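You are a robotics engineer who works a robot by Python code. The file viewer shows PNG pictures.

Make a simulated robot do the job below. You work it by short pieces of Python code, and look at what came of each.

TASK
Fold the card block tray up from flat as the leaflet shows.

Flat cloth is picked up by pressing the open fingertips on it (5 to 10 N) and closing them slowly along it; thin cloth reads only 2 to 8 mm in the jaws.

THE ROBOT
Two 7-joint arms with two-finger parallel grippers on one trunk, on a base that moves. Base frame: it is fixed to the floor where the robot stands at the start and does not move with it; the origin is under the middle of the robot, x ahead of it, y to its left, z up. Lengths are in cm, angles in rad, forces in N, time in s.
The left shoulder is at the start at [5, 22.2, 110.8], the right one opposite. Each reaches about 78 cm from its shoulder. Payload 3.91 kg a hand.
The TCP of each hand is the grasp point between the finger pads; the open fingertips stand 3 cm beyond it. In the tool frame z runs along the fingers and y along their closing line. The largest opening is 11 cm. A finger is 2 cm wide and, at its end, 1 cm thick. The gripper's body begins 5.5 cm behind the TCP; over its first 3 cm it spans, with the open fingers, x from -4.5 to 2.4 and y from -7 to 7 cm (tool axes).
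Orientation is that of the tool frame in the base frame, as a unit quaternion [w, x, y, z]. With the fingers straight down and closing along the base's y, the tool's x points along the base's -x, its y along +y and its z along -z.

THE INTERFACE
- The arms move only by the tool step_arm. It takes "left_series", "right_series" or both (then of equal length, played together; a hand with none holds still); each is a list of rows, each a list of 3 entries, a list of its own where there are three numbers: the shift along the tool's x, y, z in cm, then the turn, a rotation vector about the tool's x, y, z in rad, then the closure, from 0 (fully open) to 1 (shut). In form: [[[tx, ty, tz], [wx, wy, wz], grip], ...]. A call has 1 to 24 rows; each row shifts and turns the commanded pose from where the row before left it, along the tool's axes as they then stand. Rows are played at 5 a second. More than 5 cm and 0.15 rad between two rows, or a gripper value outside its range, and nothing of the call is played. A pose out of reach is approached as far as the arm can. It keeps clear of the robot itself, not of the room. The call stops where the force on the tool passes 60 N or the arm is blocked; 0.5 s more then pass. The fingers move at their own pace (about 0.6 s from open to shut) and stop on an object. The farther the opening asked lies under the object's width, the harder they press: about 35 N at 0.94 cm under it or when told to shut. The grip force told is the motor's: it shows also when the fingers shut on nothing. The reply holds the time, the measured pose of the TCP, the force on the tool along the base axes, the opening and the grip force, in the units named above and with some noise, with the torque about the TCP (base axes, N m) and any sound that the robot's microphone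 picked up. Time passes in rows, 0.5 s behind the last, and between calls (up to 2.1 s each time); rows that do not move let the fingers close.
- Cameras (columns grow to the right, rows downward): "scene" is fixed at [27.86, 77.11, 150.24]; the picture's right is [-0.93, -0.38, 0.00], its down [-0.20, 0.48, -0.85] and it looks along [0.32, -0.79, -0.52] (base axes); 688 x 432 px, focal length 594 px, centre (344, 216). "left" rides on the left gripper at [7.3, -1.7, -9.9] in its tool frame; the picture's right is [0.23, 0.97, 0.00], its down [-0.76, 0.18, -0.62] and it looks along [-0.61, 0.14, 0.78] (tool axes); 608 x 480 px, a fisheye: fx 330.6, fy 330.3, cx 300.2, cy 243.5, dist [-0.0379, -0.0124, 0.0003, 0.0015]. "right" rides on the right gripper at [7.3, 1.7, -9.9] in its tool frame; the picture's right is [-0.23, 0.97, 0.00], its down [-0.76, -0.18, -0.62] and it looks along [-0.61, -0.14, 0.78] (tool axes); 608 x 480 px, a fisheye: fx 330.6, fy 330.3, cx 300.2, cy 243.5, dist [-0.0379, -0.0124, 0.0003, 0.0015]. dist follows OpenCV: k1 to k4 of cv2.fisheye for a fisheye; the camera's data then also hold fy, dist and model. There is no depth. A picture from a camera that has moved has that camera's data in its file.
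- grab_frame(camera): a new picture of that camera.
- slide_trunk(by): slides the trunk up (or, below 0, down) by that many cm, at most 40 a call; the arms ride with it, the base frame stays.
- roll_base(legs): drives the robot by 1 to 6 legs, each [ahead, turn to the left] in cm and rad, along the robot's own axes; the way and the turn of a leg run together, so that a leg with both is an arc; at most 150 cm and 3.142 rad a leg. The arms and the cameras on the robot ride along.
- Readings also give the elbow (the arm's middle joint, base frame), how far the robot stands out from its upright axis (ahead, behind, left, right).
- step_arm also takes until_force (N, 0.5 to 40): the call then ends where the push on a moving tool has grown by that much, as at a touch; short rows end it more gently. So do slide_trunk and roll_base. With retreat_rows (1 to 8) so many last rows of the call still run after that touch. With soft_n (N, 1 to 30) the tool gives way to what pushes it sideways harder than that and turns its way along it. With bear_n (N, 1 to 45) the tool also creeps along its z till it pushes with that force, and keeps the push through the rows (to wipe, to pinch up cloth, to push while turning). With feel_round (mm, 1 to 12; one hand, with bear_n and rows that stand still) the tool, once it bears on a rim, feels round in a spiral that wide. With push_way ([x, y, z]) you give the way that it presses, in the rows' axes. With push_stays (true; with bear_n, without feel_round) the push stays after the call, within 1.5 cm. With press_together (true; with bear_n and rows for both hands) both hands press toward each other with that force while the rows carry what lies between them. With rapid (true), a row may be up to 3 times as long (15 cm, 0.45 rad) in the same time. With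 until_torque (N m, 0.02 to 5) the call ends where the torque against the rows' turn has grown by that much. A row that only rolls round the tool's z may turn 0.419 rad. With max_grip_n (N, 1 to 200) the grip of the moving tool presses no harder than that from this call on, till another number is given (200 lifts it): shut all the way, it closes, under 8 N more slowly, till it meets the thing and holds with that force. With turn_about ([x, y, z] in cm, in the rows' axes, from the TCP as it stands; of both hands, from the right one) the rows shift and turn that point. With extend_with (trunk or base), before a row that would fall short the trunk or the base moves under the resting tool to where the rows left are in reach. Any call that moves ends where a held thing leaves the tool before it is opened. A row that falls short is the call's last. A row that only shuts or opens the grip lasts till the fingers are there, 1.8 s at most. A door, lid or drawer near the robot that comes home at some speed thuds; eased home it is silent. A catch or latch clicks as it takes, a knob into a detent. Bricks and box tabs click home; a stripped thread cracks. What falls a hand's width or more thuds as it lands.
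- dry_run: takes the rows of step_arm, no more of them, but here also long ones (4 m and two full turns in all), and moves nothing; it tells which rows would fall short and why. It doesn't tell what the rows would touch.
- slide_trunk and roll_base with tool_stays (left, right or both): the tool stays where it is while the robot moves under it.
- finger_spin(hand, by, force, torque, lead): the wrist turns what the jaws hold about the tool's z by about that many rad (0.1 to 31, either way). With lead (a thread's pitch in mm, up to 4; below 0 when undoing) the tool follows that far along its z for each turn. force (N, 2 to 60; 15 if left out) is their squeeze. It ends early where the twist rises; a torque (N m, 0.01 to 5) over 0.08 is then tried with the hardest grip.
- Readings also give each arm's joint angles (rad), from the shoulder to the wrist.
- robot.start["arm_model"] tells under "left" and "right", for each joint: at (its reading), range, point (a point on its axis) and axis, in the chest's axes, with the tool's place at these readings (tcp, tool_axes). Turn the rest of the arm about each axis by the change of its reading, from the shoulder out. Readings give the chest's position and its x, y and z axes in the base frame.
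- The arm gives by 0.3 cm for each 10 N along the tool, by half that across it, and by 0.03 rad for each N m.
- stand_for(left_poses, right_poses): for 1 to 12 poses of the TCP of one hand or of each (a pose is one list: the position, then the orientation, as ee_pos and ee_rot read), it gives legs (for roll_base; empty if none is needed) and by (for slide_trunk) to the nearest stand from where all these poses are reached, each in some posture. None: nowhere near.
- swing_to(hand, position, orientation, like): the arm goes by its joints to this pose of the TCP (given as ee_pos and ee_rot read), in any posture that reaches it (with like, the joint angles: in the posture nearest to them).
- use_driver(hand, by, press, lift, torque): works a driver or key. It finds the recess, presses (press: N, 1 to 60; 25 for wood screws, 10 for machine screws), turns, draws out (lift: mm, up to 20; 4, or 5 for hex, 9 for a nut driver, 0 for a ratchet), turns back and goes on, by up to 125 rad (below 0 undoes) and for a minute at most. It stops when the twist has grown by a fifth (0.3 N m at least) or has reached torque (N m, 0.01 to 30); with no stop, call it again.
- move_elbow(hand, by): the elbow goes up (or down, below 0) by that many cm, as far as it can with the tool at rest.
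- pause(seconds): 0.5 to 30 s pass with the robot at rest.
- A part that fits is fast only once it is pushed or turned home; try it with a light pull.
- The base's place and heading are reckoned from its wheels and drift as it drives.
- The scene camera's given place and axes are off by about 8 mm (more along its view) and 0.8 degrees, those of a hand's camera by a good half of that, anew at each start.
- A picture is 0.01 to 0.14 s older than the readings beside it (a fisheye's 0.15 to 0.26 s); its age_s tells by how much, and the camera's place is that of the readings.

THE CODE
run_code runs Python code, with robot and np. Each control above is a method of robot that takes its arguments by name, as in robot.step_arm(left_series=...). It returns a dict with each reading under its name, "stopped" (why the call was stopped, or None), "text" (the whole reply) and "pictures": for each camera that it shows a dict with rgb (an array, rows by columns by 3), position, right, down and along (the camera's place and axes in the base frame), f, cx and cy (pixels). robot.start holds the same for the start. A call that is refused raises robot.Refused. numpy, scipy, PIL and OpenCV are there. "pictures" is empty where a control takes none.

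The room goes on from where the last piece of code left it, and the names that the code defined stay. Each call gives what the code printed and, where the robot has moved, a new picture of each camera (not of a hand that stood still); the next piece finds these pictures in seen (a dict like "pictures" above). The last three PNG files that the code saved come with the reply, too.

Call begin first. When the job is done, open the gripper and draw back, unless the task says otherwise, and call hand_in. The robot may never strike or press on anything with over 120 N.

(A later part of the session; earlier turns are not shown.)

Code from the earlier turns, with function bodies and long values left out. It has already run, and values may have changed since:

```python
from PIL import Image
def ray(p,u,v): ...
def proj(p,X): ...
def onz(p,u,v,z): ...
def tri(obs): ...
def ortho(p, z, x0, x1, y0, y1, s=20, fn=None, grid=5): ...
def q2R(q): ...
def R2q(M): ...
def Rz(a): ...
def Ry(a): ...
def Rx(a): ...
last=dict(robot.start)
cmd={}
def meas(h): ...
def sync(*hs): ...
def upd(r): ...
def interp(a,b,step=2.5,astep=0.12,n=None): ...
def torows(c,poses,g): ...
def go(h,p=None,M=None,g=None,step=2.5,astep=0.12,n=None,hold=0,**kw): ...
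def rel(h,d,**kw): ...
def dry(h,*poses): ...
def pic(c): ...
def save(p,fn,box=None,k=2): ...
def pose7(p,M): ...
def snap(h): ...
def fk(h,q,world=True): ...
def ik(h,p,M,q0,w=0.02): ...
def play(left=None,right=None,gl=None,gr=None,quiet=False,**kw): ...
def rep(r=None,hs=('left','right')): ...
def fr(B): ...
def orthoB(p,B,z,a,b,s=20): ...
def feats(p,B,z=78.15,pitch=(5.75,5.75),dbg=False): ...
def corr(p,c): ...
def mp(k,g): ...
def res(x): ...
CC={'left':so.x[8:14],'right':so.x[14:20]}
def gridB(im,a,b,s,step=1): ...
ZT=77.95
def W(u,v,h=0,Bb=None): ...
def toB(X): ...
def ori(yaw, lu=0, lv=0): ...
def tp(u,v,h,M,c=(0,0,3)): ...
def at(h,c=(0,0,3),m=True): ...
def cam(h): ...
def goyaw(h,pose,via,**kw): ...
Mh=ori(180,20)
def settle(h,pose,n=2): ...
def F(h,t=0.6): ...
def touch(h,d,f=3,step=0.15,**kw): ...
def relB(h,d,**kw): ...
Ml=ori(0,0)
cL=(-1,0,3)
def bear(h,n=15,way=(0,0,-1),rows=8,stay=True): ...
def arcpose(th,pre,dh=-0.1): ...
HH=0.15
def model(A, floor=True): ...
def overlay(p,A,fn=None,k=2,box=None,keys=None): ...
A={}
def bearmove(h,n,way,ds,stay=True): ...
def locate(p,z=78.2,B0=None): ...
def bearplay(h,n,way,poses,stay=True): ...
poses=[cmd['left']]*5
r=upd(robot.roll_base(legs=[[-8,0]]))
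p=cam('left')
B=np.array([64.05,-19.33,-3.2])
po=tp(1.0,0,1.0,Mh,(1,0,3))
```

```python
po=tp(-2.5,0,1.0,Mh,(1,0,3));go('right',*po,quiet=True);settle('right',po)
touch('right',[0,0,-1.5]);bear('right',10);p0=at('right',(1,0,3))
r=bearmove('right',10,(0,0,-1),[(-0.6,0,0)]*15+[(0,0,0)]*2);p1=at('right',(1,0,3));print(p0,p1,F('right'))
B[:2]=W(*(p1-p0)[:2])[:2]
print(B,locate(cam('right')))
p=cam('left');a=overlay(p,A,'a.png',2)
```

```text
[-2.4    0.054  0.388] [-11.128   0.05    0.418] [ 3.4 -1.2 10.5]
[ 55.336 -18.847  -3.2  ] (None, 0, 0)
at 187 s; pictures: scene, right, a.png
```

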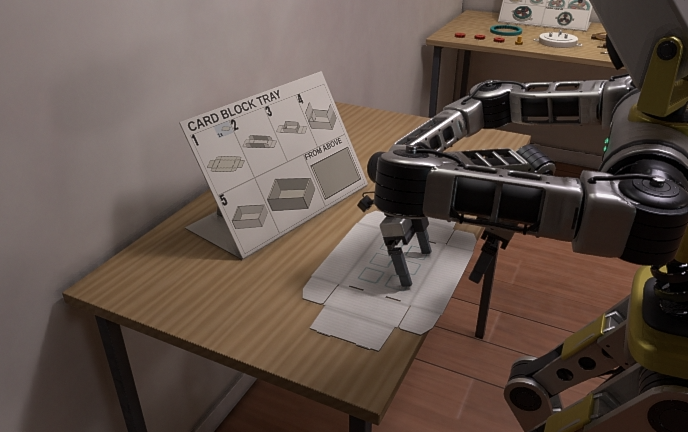

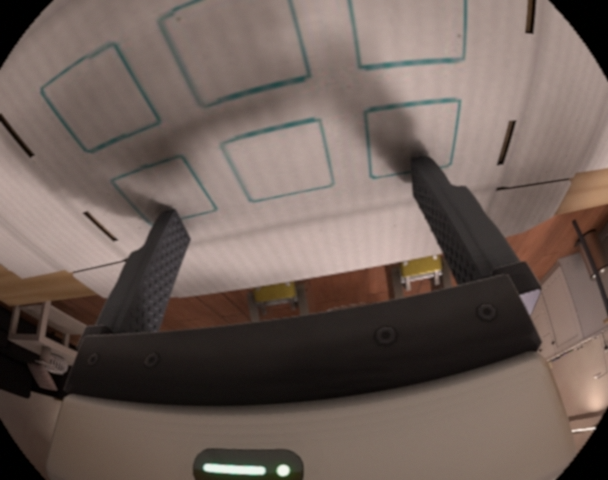

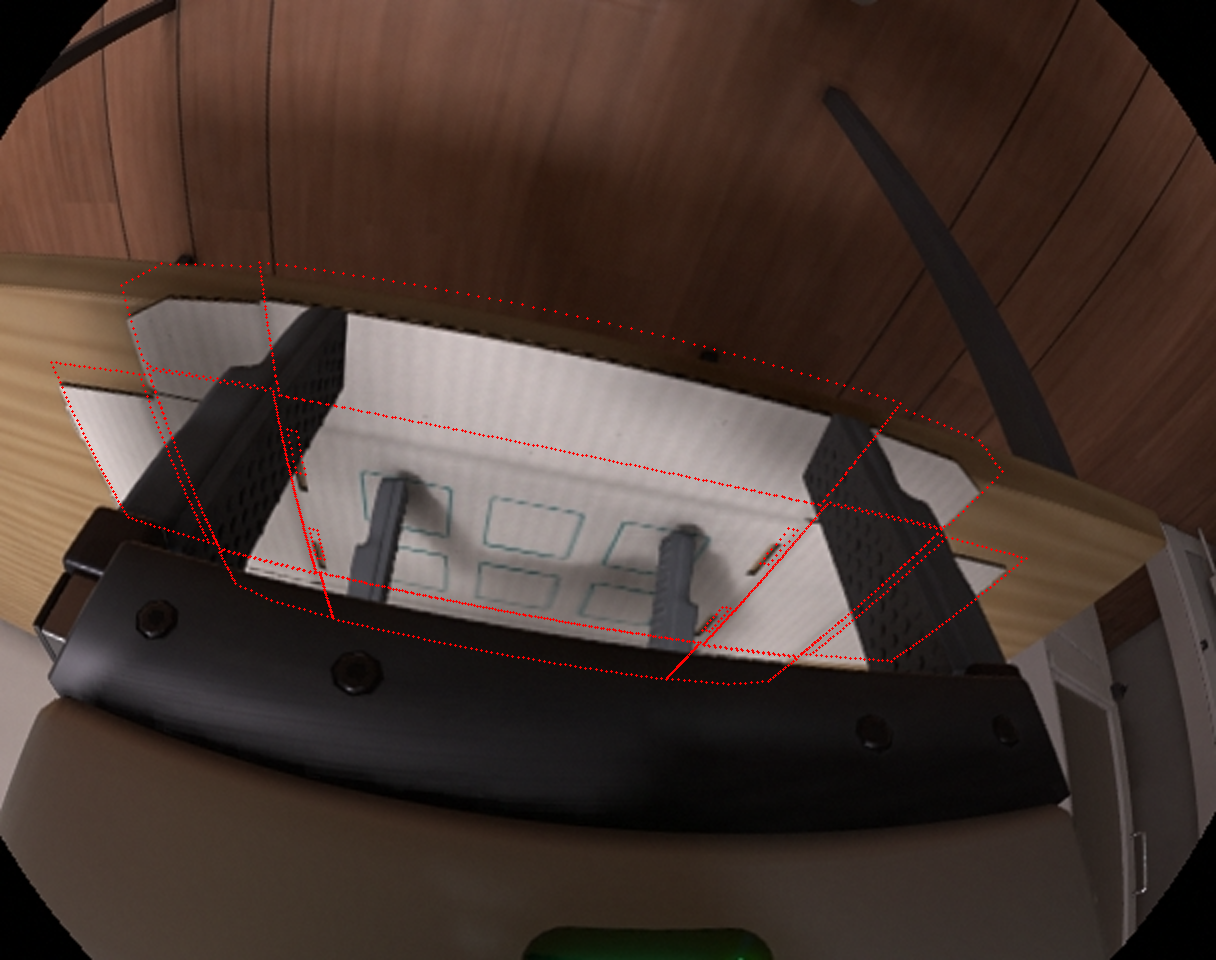

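```python
print(locate(cam('right'),B0=B+[1.7,0,0]),locate(cam('left'),B0=B+[1.7,0,0]))
B=locate(cam('right'),B0=B+[1.7,0,0])[0]
p=cam('left');a=overlay(p,A,'a.png',2)
print([toB(onz(p,u,v,ZT)).round(2) for u,v in [(20,142),(60,146),(530,238),(560,250)]],at('right',(1,0,3)))
```

```text
(array([ 57.106, -18.774,  -3.182]), 2, np.float64(1.4923841982851394)) (array([ 56.595, -19.009,  -2.967]), 6, np.float64(0.30281598989001346))
[array([-12.98, -23.37,   0.  ]), array([-12.94, -18.18,   0.  ]), array([-14.13,  21.12,   0.  ]), array([-14.04,  26.64,   0.  ])] [-4.169 -0.117  0.418]
at 187 s; pictures: a.png
```

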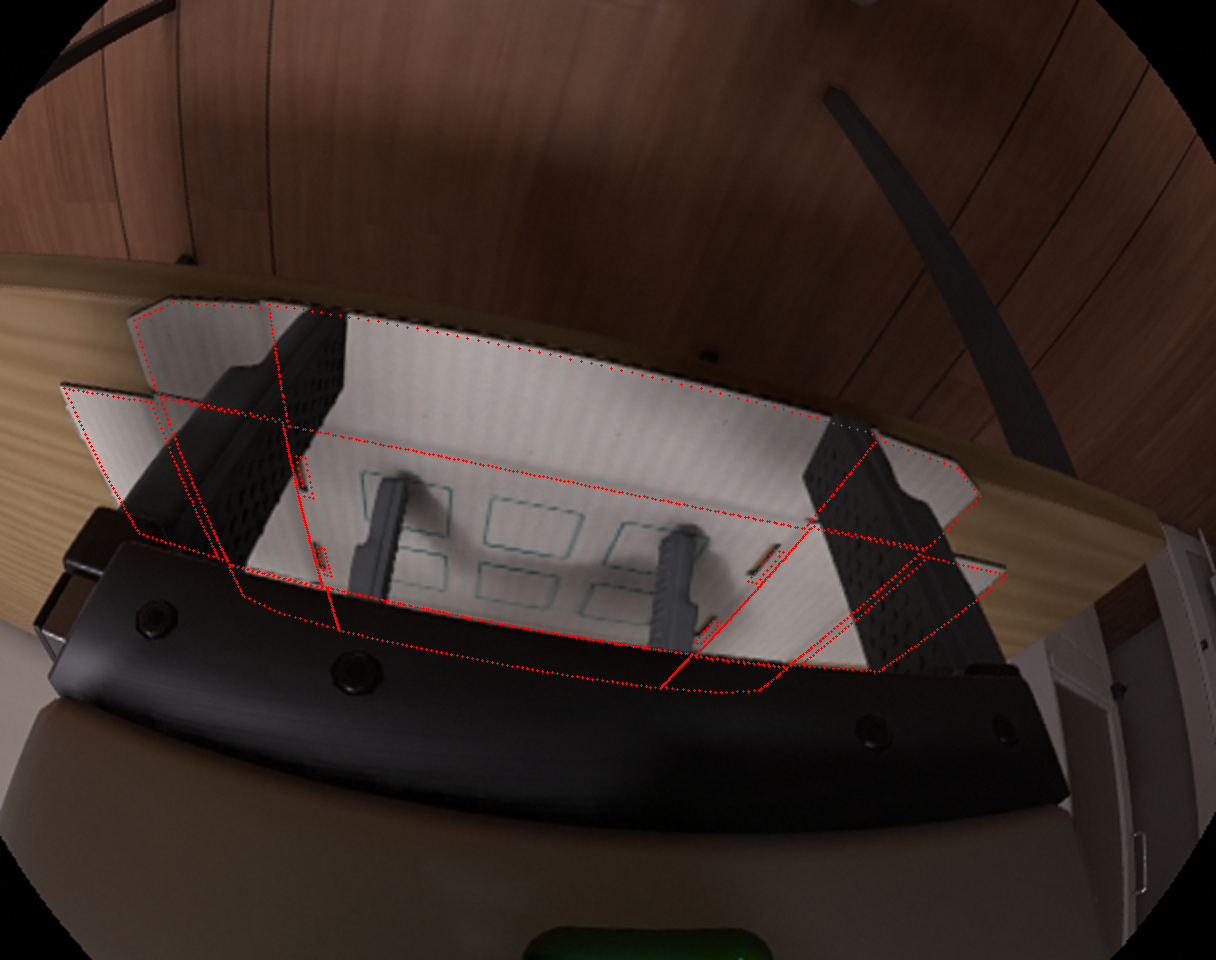

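```python
B=np.array([56.8,-18.9,-3.05])
relB('right',[0,0,2],quiet=True)
Mv=ori(180,0)
po=tp(0,0,1.0,Mv);go('right',*po,quiet=True);settle('right',po)
touch('right',[0,0,-1.5]);bear('right',8);p0=at('right');print(locate(cam('left')),locate(cam('right')))
r=bearmove('right',8,(0,0,-1),[(-0.25,0,0)]*10+[(0,0,0)]*2);p1=at('right');print(p0,p1,F('right'))
B[:2]=W(*(p1-p0)[:2])[:2]
print(B,locate(cam('left')),locate(cam('right')))
p=cam('left');a=overlay(p,A,'a.png',2)
```

```text
(array([ 56.605, -19.007,  -3.064]), 7, np.float64(0.2876205972134628)) (array([ 56.945, -19.01 ,  -3.277]), 3, np.float64(1.4636209297233014))
[ 0.158 -0.112  0.31 ] [-2.374 -0.027  0.33 ] [ 2.8 -0.6  8.3]
[ 54.276 -18.68   -3.05 ] (array([ 54.966, -19.032,  -2.277]), 8, np.float64(2.625825474226334)) (None, 0, 0)
at 196 s; pictures: scene, right, a.png
```

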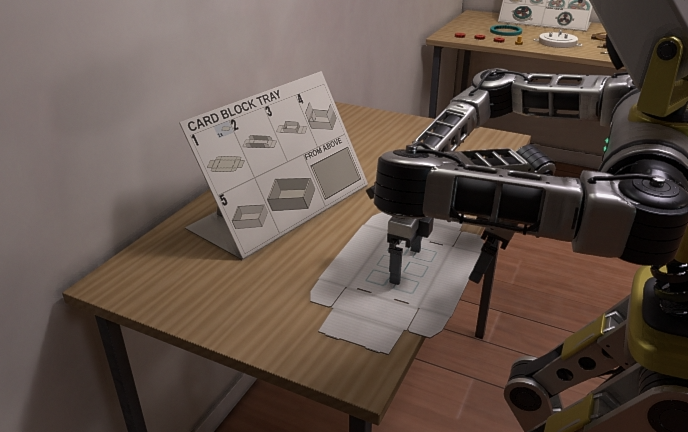

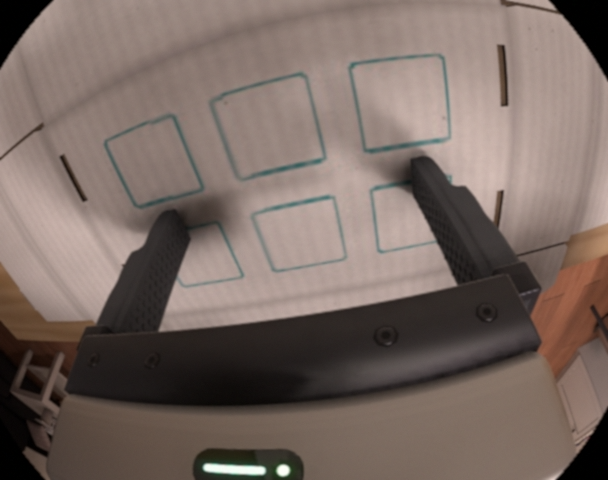

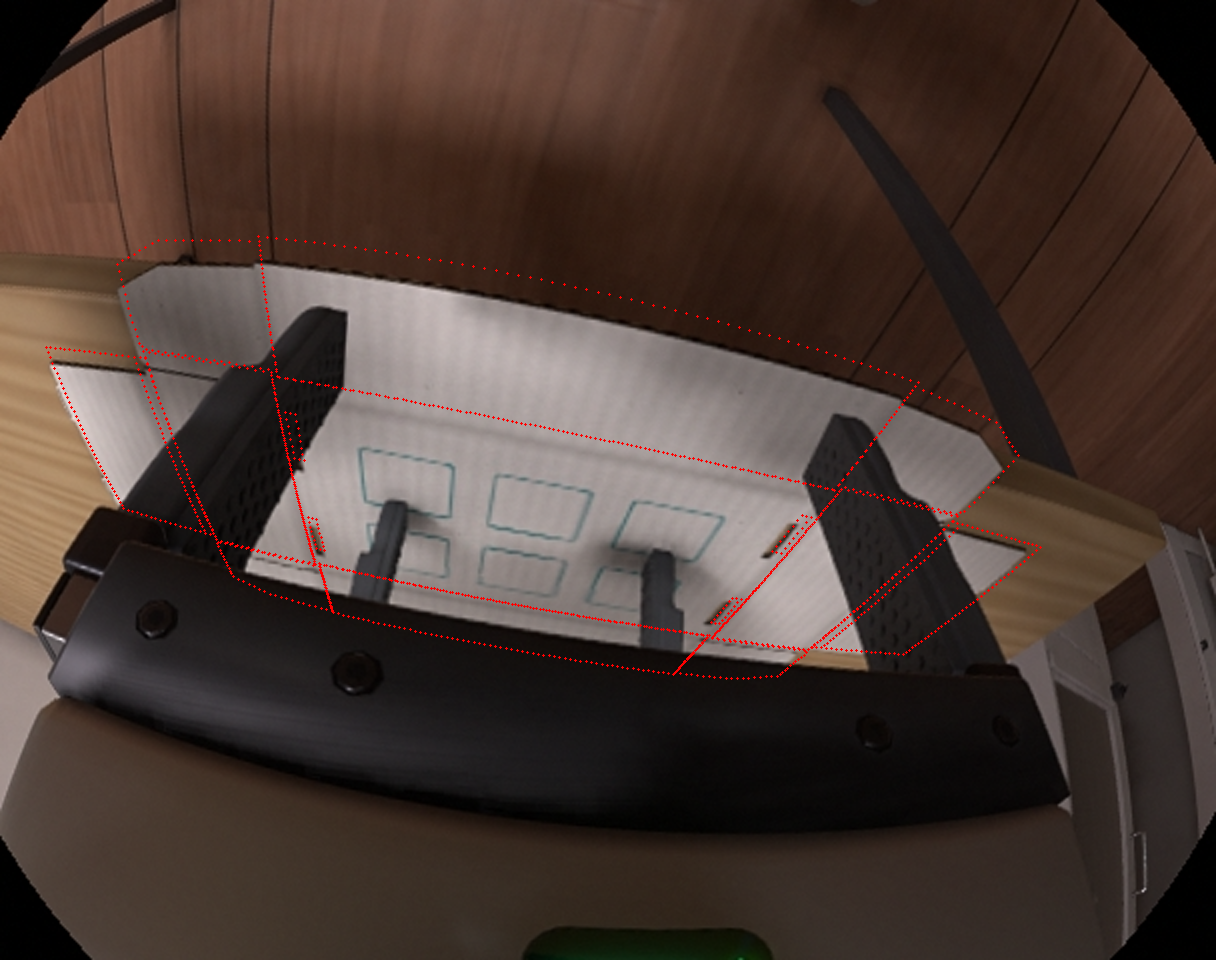

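```python
B=np.array([55.1,-19.0,-2.8])
relB('right',[0,0,2],quiet=True)
Mh=ori(180,20)
po=tp(0.5,0,1.0,Mh,(1,0,3));go('right',*po,quiet=True);settle('right',po)
touch('right',[0,0,-1.5]);bear('right',20)
print(locate(cam('left')),locate(cam('right')))
Ml=ori(0,-25);c2=(-1,0,1)
p1=tp(-14.6,0,4,Ml,c2);p2=tp(-14.6,0,0.1,Ml,c2)
dry('left',p1,p2)
go('left',*p1,quiet=True);r=go('left',*p2,until_force=3,step=0.4)
r=touch('left',[1.8,0,0],f=2,step=0.12);print(bool(r['stopped']),at('left',c2),F('left'))
```

```text
(array([ 54.925, -18.808,  -2.884]), 7, np.float64(0.6039948973973923)) (array([ 55.118, -18.713,  -2.874]), 3, np.float64(0.897813795679769))
every row is in reach
L [ 39.23 -18.33  78.67] d [ 0.04 -0.11  0.14] z [ 0.42 -0.03 -0.91] y [ 0.04  1.   -0.01] F [0.4, 0.2, -0.5] w 11.02 0.1
R [ 55.89 -19.2   81.39] d [0.01 0.01 0.  ] z [-0.34  0.02 -0.94] y [-0.05 -1.    0.  ] F [-4.0, -3.1, 19.3] w 10.99 0.0
True [-13.532  -0.148   0.306] [-0.8 -0.6 -1.1]
at 210 s; pictures: scene, right, left
```

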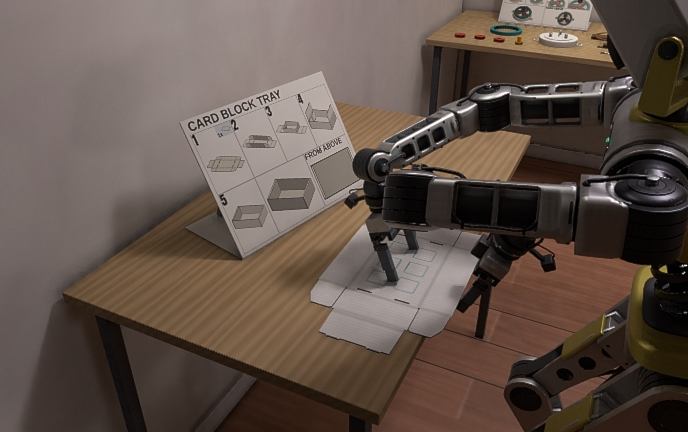

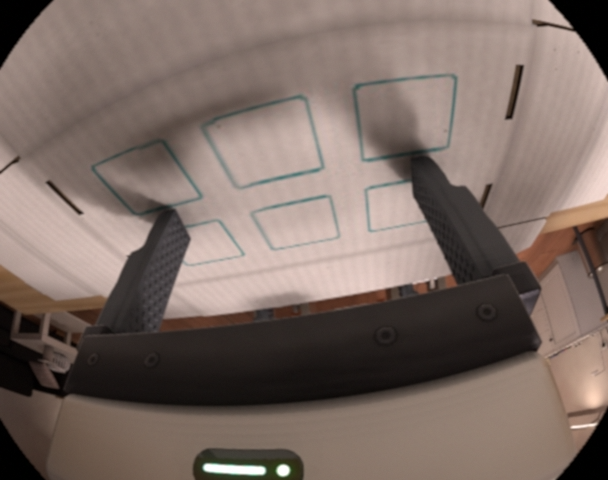

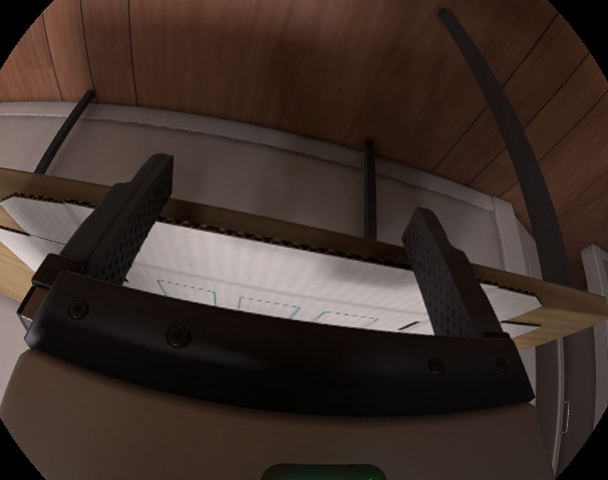

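```python
B=np.array([55.0,-18.8,-2.87])
def arcN(th,Rr=6.3,lean=-25):
    t=np.radians(th); return tp(-7.1-Rr*np.cos(t),0,0.15+Rr*np.sin(t),ori(0,lean),c2)
for th in [3,6,9,12,16,20,25,30,37,45,52,60]:
    r=go('left',*arcN(th),step=0.3,quiet=True,until_force=12)
    f=F('left',0.8);c=at('left',c2);t=np.arctan2(c[2]-.15,-7.1-c[0])
    print(th,c.round(2),round(np.degrees(t),1),f,'Ft',round(-(f[0]*np.sin(t)+f[2]*np.cos(t)),1),at('right',(1,0,3)).round(2),last['right_ft_force'],r['stopped'])
    if r['stopped']: break
```

```text
3 [-13.39   0.21   0.38] 2.1 [-0.9 -0.7 -0.2] Ft 0.2 [ 0.83 -0.36  0.28] [-3.3, -2.9, 19.1] None
6 [-13.38   0.05   0.73] 5.3 [-1.9  1.6 -1.5] Ft 1.7 [ 0.83 -0.35  0.28] [-2.9, -3.4, 18.9] None
9 [-13.31  -0.06   1.05] 8.2 [-3.1 -1.7 -2.2] Ft 2.6 [ 0.84 -0.35  0.28] [-2.4, -2.8, 19.1] None
12 [-13.32  -0.01   1.41] 11.4 [-2.6  0.8 -2.2] Ft 2.7 [ 0.84 -0.35  0.28] [-2.1, -2.8, 18.7] None
16 [-13.22  -0.01   1.85] 15.5 [-3.9  0.9 -3.7] Ft 4.6 [ 0.85 -0.35  0.28] [-2.3, -2.0, 18.1] None
20 [-13.09   0.11   2.13] 18.3 [-3.   0.1 -2.5] Ft 3.3 [ 0.79 -0.16  0.32] [-1.9, -2.4, 18.9] None
25 [-13.01  -0.     2.63] 22.8 [-4.3 -0.9 -3.7] Ft 5.1 [ 0.81 -0.16  0.32] [-0.7, -2.6, 18.9] None
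30 [-12.77   0.17   3.13] 27.7 [-4.7 -2.  -3.1] Ft 4.9 [ 0.83 -0.15  0.32] [-0.6, -2.0, 20.4] None
37 [-12.29   0.12   3.76] 34.9 [-5.8  1.  -2. ] Ft 5.0 [ 0.84 -0.14  0.32] [-1.0, -2.9, 20.1] None
45 [-11.75   0.12   4.53] 43.3 [-5.9  0.1 -0.7] Ft 4.6 [ 0.84 -0.14  0.32] [-0.4, -2.4, 19.6] None
52 [-11.19  -0.02   5.17] 50.8 [-4.7  0.9 -0.2] Ft 3.8 [ 0.84 -0.14  0.32] [-0.9, -1.8, 20.6] None
60 [-10.42   0.     5.65] 58.9 [-4.2 -0.  -0.1] Ft 3.6 [ 0.85 -0.14  0.32] [-0.7, -1.8, 19.6] None
at 229 s; pictures: scene, left
```

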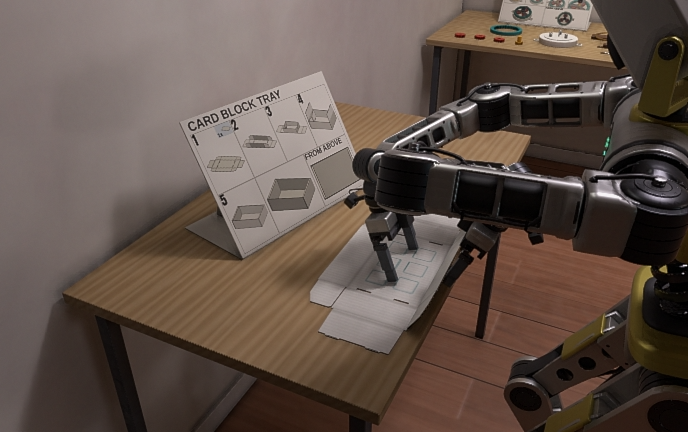

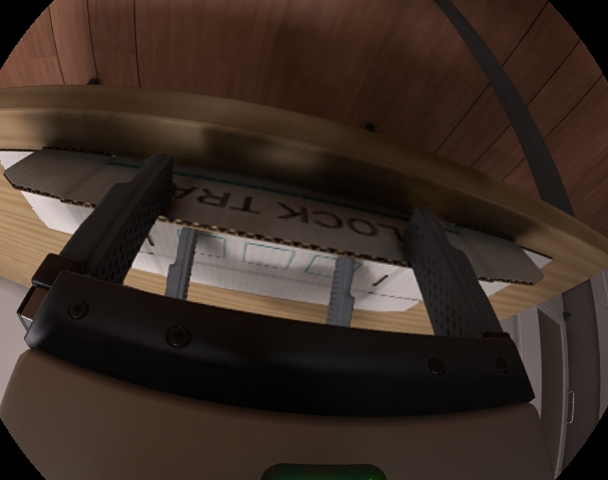

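```python
def cornerN(th,r=4.8,lean=-25):
    t=np.radians(th); return tp(-7.1-r*np.cos(t)-0.15*np.sin(t),0,0.15+r*np.sin(t)-0.15*np.cos(t),ori(0,lean),cL)
play(left=[cornerN(t,4.5) for t in np.linspace(65,95,9)],quiet=True,until_force=12);print(F('left'),at('left',cL))
a=overlay(cam('left'),{'wN':95},'a.png',2,(0,60,608,340))
play(left=[cornerN(t,4.5) for t in np.linspace(90,40,9)],quiet=True);print(F('left'),at('left',cL))
pl=cam('left');pr=cam('right')
a=overlay(pl,{'wN':70},'b.png',2,(0,60,608,340),keys=['wN','eNL','eNR','floor'])
```

```text
[-4.1 -0.1 -0.2] [-6.854  0.003  4.589]
[ 0.5 -0.2 -0.3] [-10.505  -0.087   2.976]
at 235 s; pictures: scene, left, a.png, b.png
```

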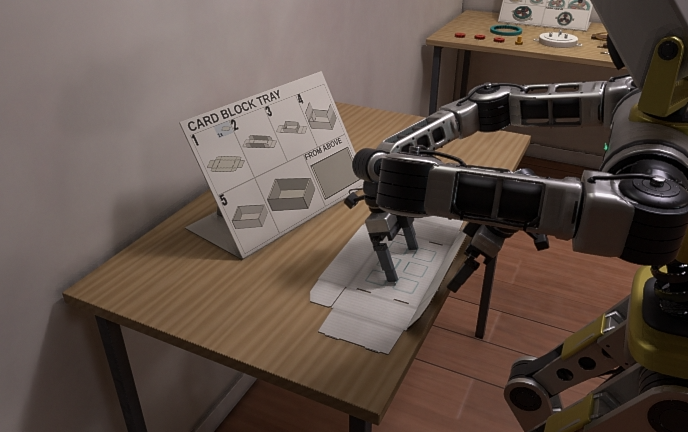

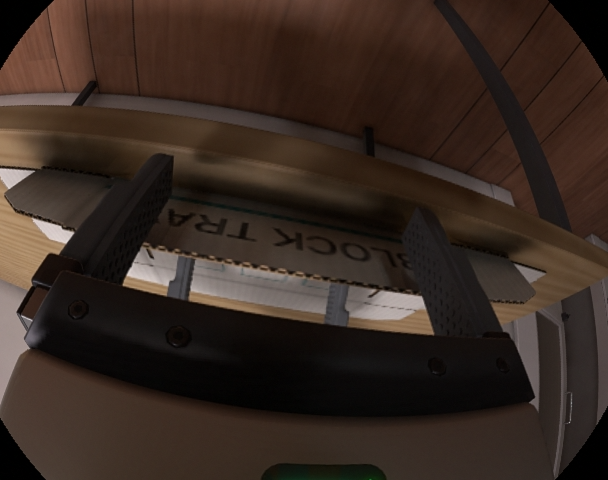

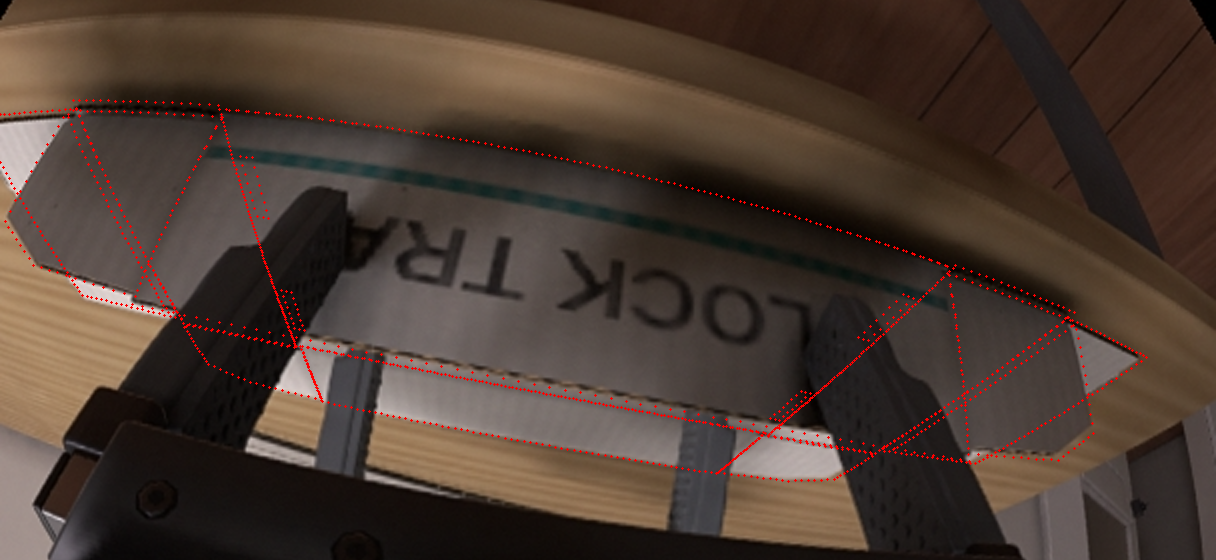

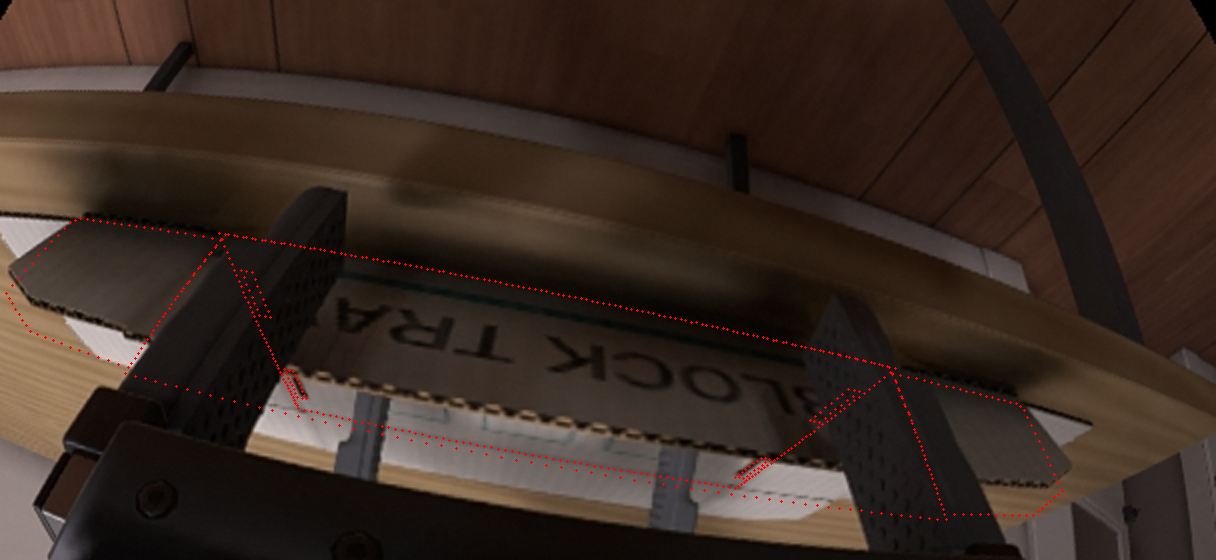

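```python
def rayB(p,u,v):
    o,d=ray(p,u,v);return toB(o),fr(B)[1].T@d
def cyl(p,uv,o,ax,e0,e1,Lr):
    r0,d=rayB(p,*uv);o=np.array(o,float);e0=np.array(e0,float);e1=np.array(e1,float)
    a=np.array([(r0-o)@e0,(r0-o)@e1]);b=np.array([d@e0,d@e1])
    ts=np.roots([b@b,2*a@b,a@a-Lr**2])
    return [(round(float(np.degrees(np.arctan2(*(a+t*b)[::-1]))),1),round(float((r0+t*d-o)@np.array(ax)),1)) for t in np.sort(ts.real)] if np.isreal(ts).all() else None
def wallang(p,uv,su): return cyl(p,uv,(su*7.1,0,HH),(0,1,0),(su,0,0),(0,0,1),6.3)
print(wallang(pl,(280,265),-1))
play(left=[cornerN(t,4.5) for t in np.linspace(50,125,16)],quiet=True,until_force=12);print(F('left'),at('left',cL));rep()
pa=cam('left');a=overlay(pa,{'wN':125},'a.png',2,(0,0,608,340),keys=['wN','eNL','eNR','floor'])
play(left=[cornerN(t,4.5) for t in np.linspace(120,60,9)],quiet=True);print(F('left'),at('left',cL))
pl=cam('left');pr=cam('right')
a=overlay(pl,{'wN':90},'b.png',2,(0,60,608,340),keys=['wN','eNL','eNR','floor'])
```

```text
[(55.3, -0.2), (171.9, 0.9)]
[-3.5  0.8  2.2] [-4.757  0.021  4.042]
L [ 48.08 -18.43  84.29] d [-0.11  0.03  0.12] z [ 0.42 -0.02 -0.91] y [ 0.05  1.   -0.  ] F [-3.5, 1.0, 2.2] w 11.02 0.0
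R [ 55.96 -19.    81.43] d [0.08 0.21 0.04] z [-0.33  0.02 -0.94] y [-0.05 -1.    0.  ] F [0.1, -2.1, 20.2] w 11.0 0.0
[-0.2  0.2 -0.2] [-9.413 -0.097  3.956]
at 242 s; pictures: scene, left, a.png, b.png
```

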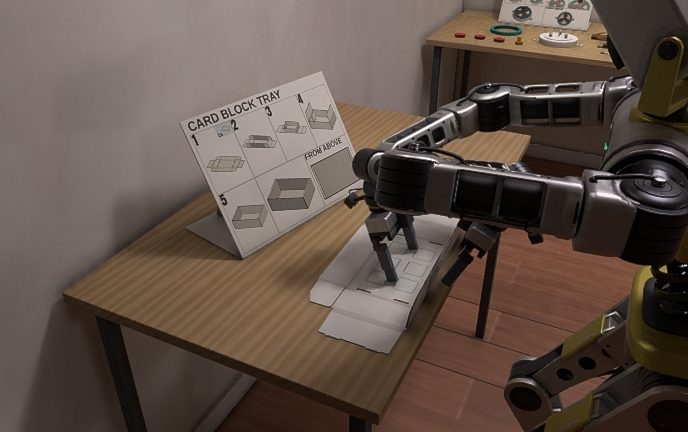

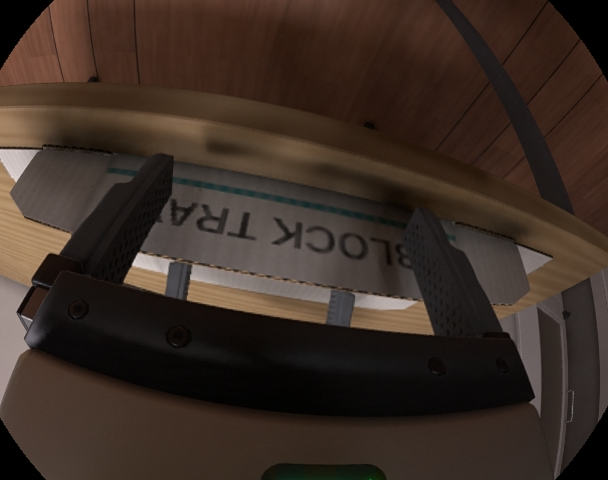

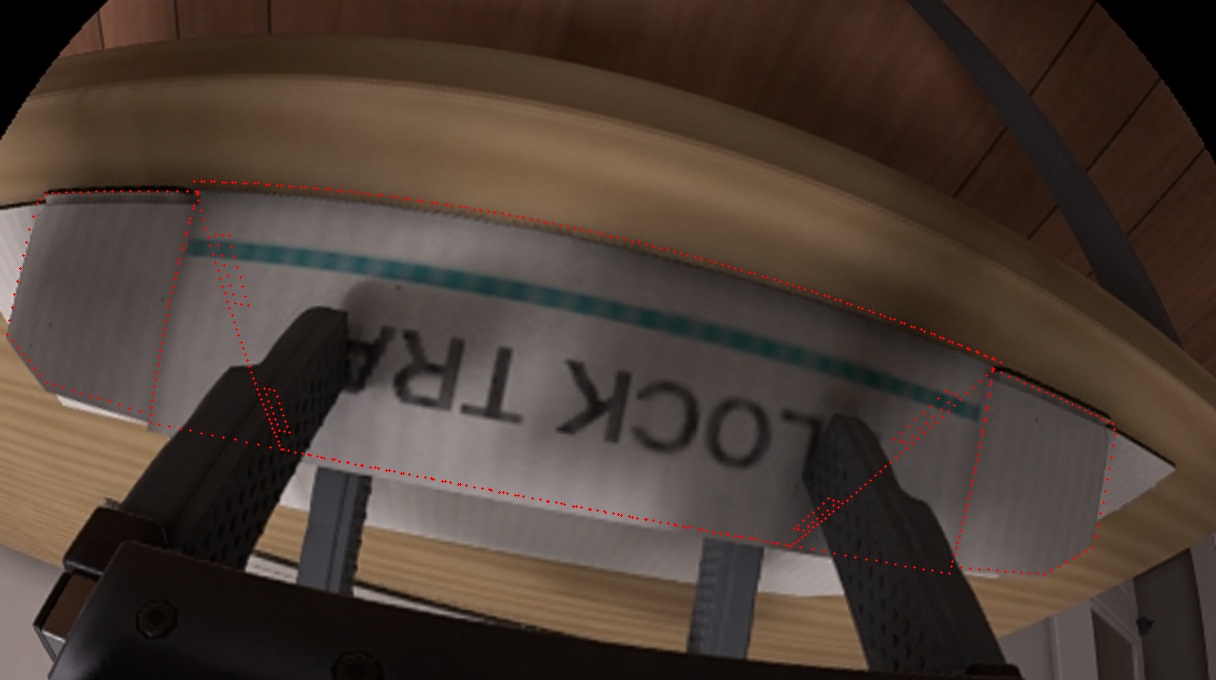

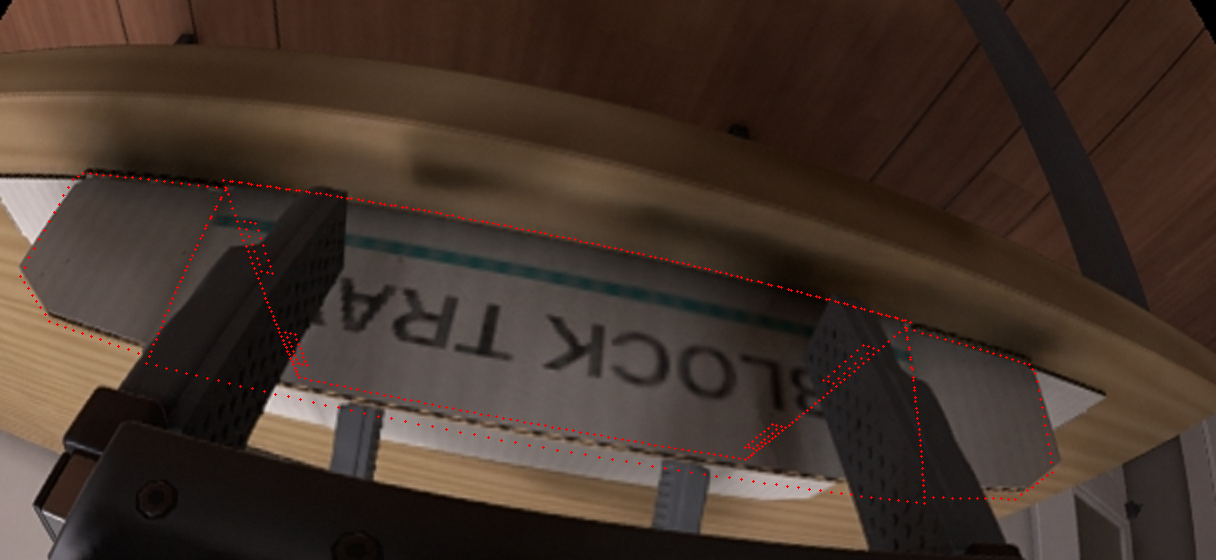

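```python
print(wallang(pl,(280,278),-1))
play(left=[cornerN(t,4.5) for t in np.linspace(70,133,14)],quiet=True,until_force=12);print(F('left',1.5),at('left',cL))
play(left=[cornerN(t,4.5) for t in np.linspace(126,60,9)],quiet=True);print(F('left'),at('left',cL))
pl=cam('left')
a=overlay(pl,{'wN':90},None,2,(0,120,608,340),keys=['wN','eNL','eNR','floor'])
upd(robot.pause(seconds=20));pl2=cam('left')
b=overlay(pl2,{'wN':90},None,2,(0,120,608,340),keys=['wN','eNL','eNR','floor'])
Image.fromarray(np.vstack([a,b])).save('a.png')
```

```text
[(83.0, 0.1), (139.6, 0.8)]
[-3.4 -2.2  3.6] [-4.248  0.036  3.712]
[ 0.2 -0.2  1. ] [-9.404 -0.156  3.892]
at 270 s; pictures: scene, a.png
```

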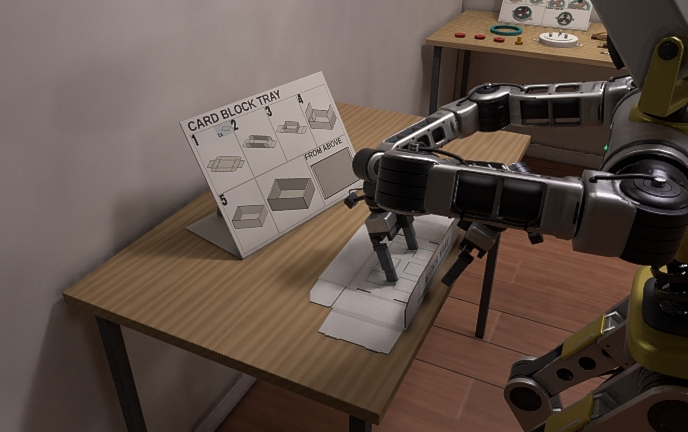

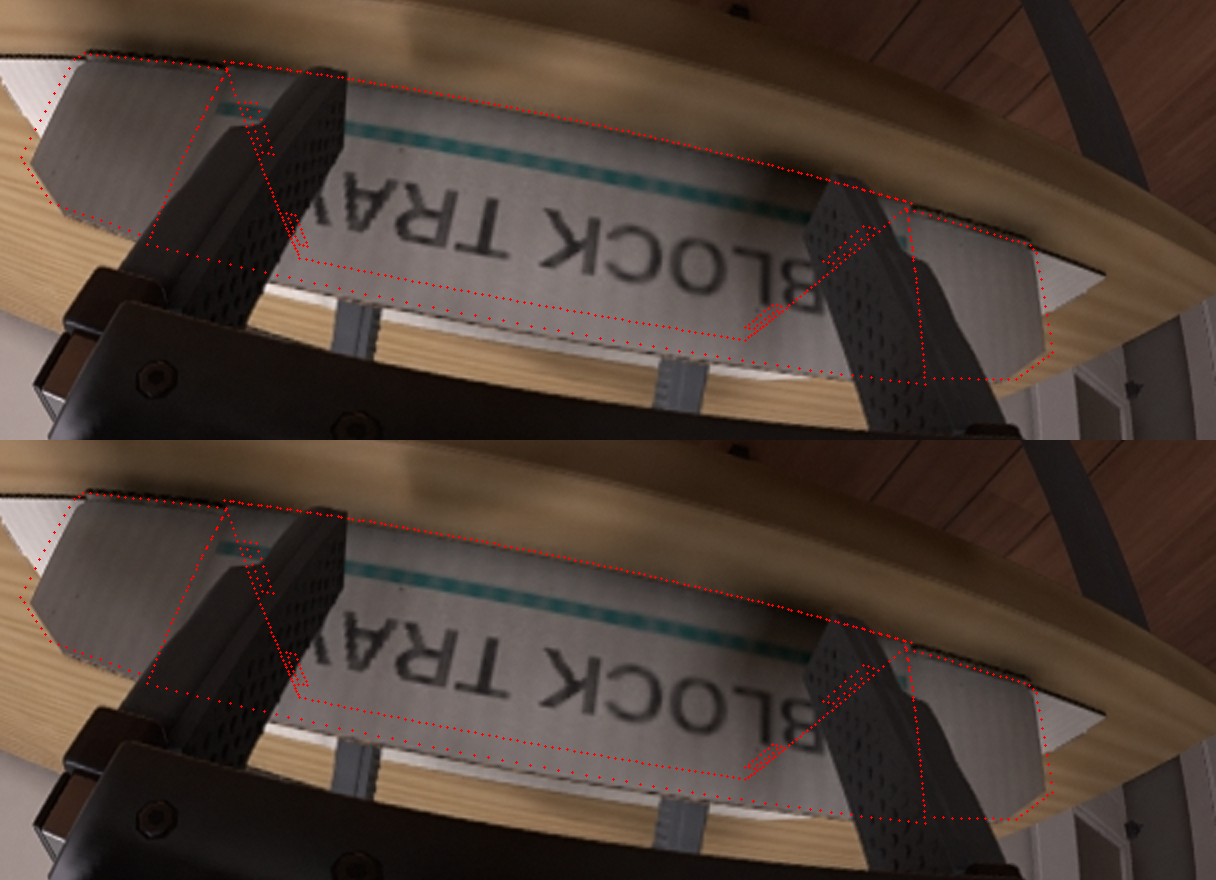

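```python
print(wallang(pl2,(280,284),-1))
sync()
relB('left',[0,0,7],quiet=True)
relB('right',[0,0,10],quiet=True)
go('right',[54,-50,96],ori(-90),quiet=True)
go('left',*tp(-4,0,14,ori(0)),quiet=True)
p=snap('left');p=corr(p,CC['left']);print(locate(p));overlay(p,{'wN':93},'a.png')
go('left',*tp(-7,-4,9,ori(90)),g=0.6,quiet=True)
p=snap('left');p=corr(p,CC['left']);print(locate(p));overlay(p,{'wN':93},'b.png')
print(last['text'])
```

```text
[(88.9, 0.2), (131.7, 0.7)]
(array([ 55.236, -18.838,  -2.781]), 7, np.float64(0.21457318650858706))
(array([ 55.261, -18.661,  -2.762]), 7, np.float64(0.3652080818923913))
t: 281.9
left_ee_pos: [47.81, -22.07, 89.91]
left_ee_rot: [0.002, -0.689, 0.725, 0.001]
left_ft_force: [0.2, -0.3, 0.3]
left_mean force: [0.21, 0.03, -0.1]
left_moment: [0.04, 0.0, 0.0]
left_grip_width: 4.38
left_finger_force: 0.0
left_joint angles: [1.667, 0.188, -1.745, 1.803, -1.517, 1.401, 0.037]
left_elbow: [48.07, 6.25, 113.54]
right_ee_pos: [54.16, -50.18, 95.05]
right_ee_rot: [-0.003, 0.723, 0.691, -0.001]
right_ft_force: [-0.3, 0.3, -2.0]
right_mean force: [-0.02, 0.11, -0.39]
right_moment: [0.0, 0.02, 0.03]
right_grip_width: 11.01
right_finger_force: 0.1
right_joint angles: [1.599, 1.082, -1.515, 1.801, -1.534, 1.648, -0.862]
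right_elbow: [30.3, -66.21, 111.6]
trunk travel left (down, up): [-35.0, 13.2]
robot x, y, heading: [12.5, -17.73, -0.057]
stands out: [50.6, 29.3, 31.1, 53.9]
chest position: [12.4, -17.76, 111.28]
chest axes: [[0.9984, -0.0569, 0.0], [0.0569, 0.9984, 0.0], [0.0, 0.0, 1.0]]
at 282 s; pictures: scene, right, left, a.png, b.png
```

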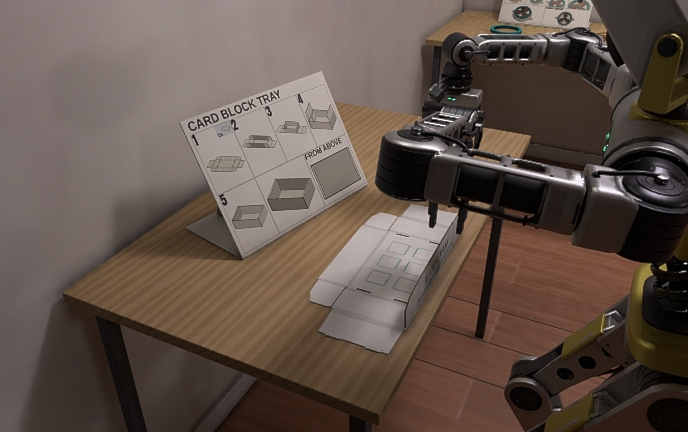

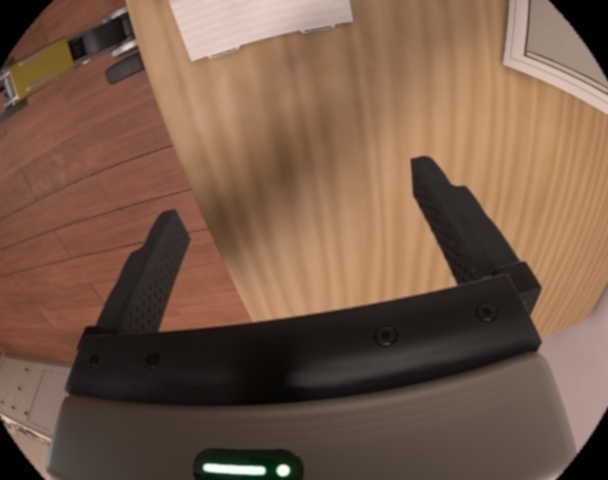

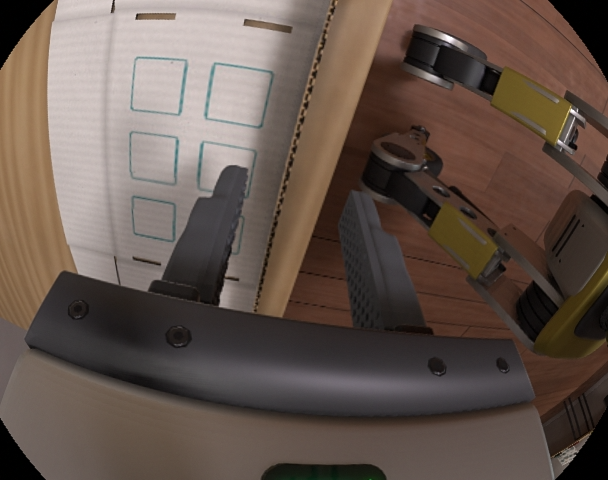

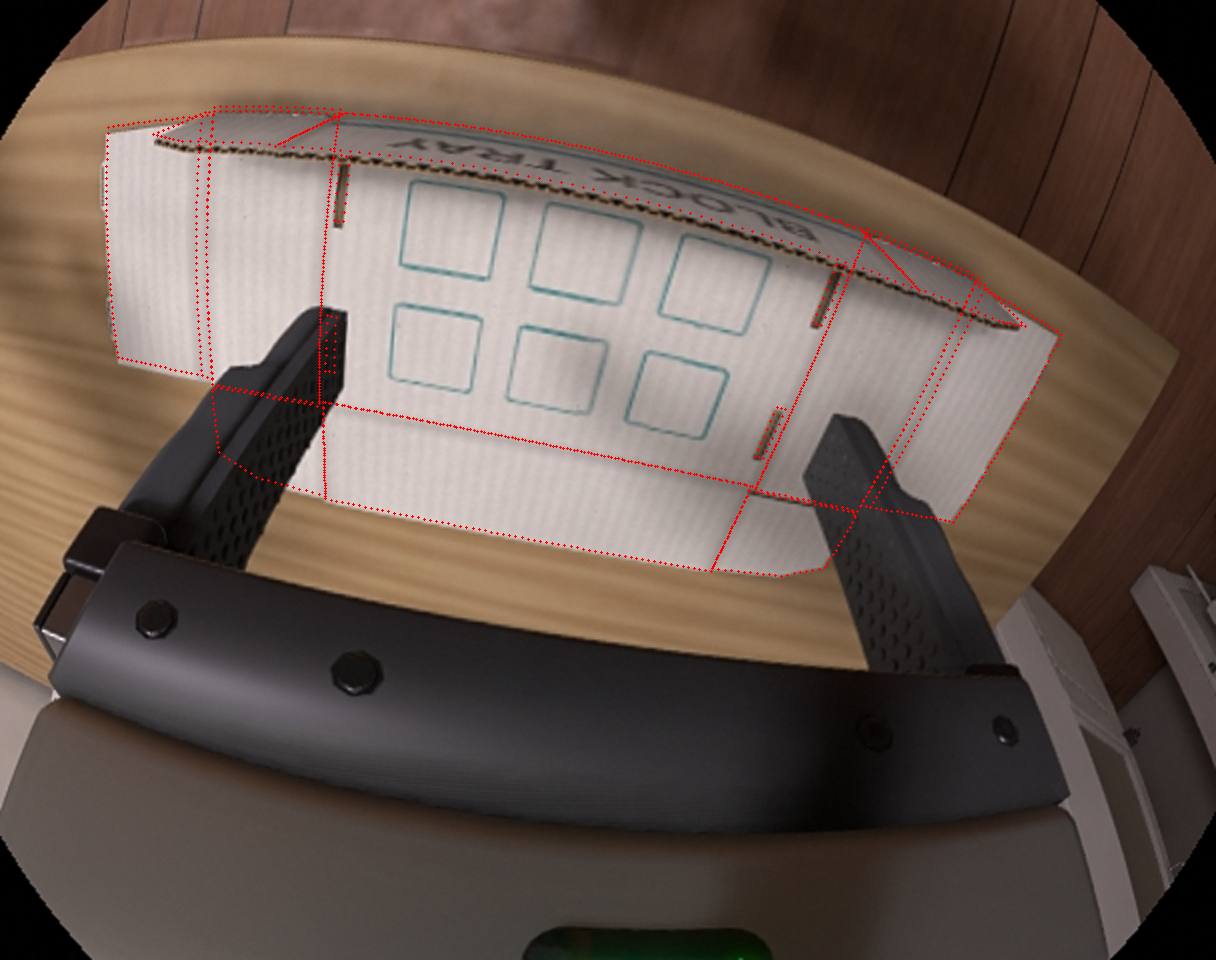

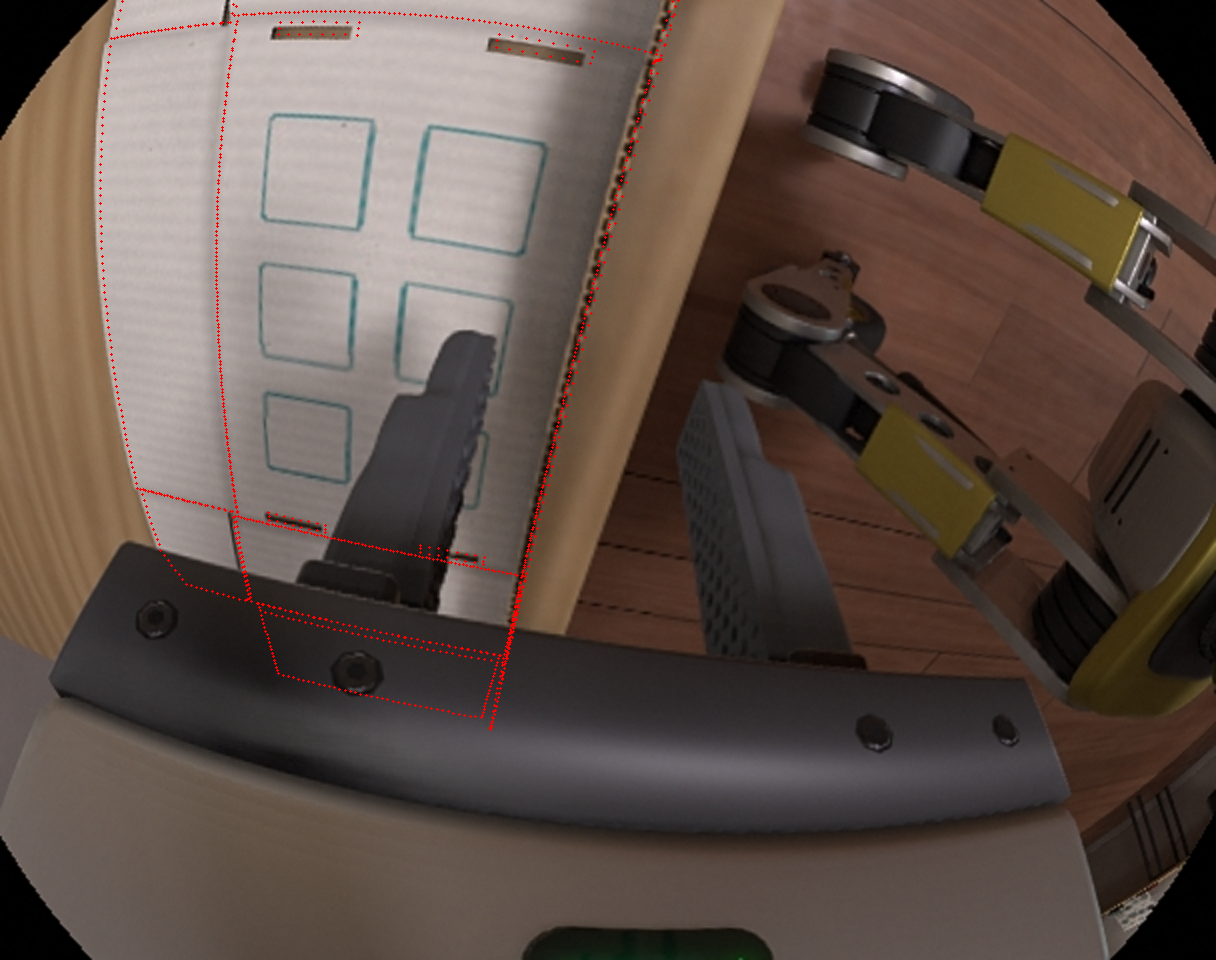

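```python
B=np.array([55.25,-18.75,-2.78]);sync()
go('right',[50,-58,100],ori(-90),quiet=True)
po=tp(-7.05,-4,2.0,ori(90));go('left',*po,quiet=True,until_force=4,step=0.5);settle('left',po)
play(left=[cmd['left']]*5,gl=[0.75,0.85,0.92,1,1],max_grip_n=25)
def carry(h,B0,B1,lift,tilt,n,pose0):
    # rigid transport of the hand pose from blank pose B0 to B1 with lift and tilt about crease line
    o0,M0=fr(B0);pl=M0.T@(pose0[0]-o0);Rl=M0.T@pose0[1];out=[]
    for t in np.linspace(0,1,n+1)[1:]:
        o,M=fr(B0+(B1-B0)*t);out.append((o+M@pl+[0,0,lift],M@tilt@Rl))
    return out
pose0=cmd['left'];B0=B.copy();B1=np.array([54.5,-17.5,-3+180]);Bm=np.array([53.5,-15.5,87])
up=carry('left',B0,B0,4,Ry(-8),1,pose0)
path=carry('left',B0,Bm,4,Ry(-8),11,pose0)+carry('left',Bm,B1,4,Ry(-8),11,carry('left',B0,Bm,0,np.eye(3),1,pose0)[0])
dry('left',*(up+path))
```

```text
L [ 48.15 -22.4   82.85] d [-0.01  0.01  0.  ] z [-0.01  0.   -1.  ] y [-1.    0.05  0.01] F [-0.5, 0.2, 0.1] w 0.21 21.4
R [ 49.84 -58.02  99.99] d [-0.16 -0.02 -0.01] z [-0. -0. -1.] y [ 1.   -0.05 -0.  ] F [0.1, 0.5, 0.0] w 11.01 0.0
every row is in reach
at 291 s; pictures: scene, right, left
```

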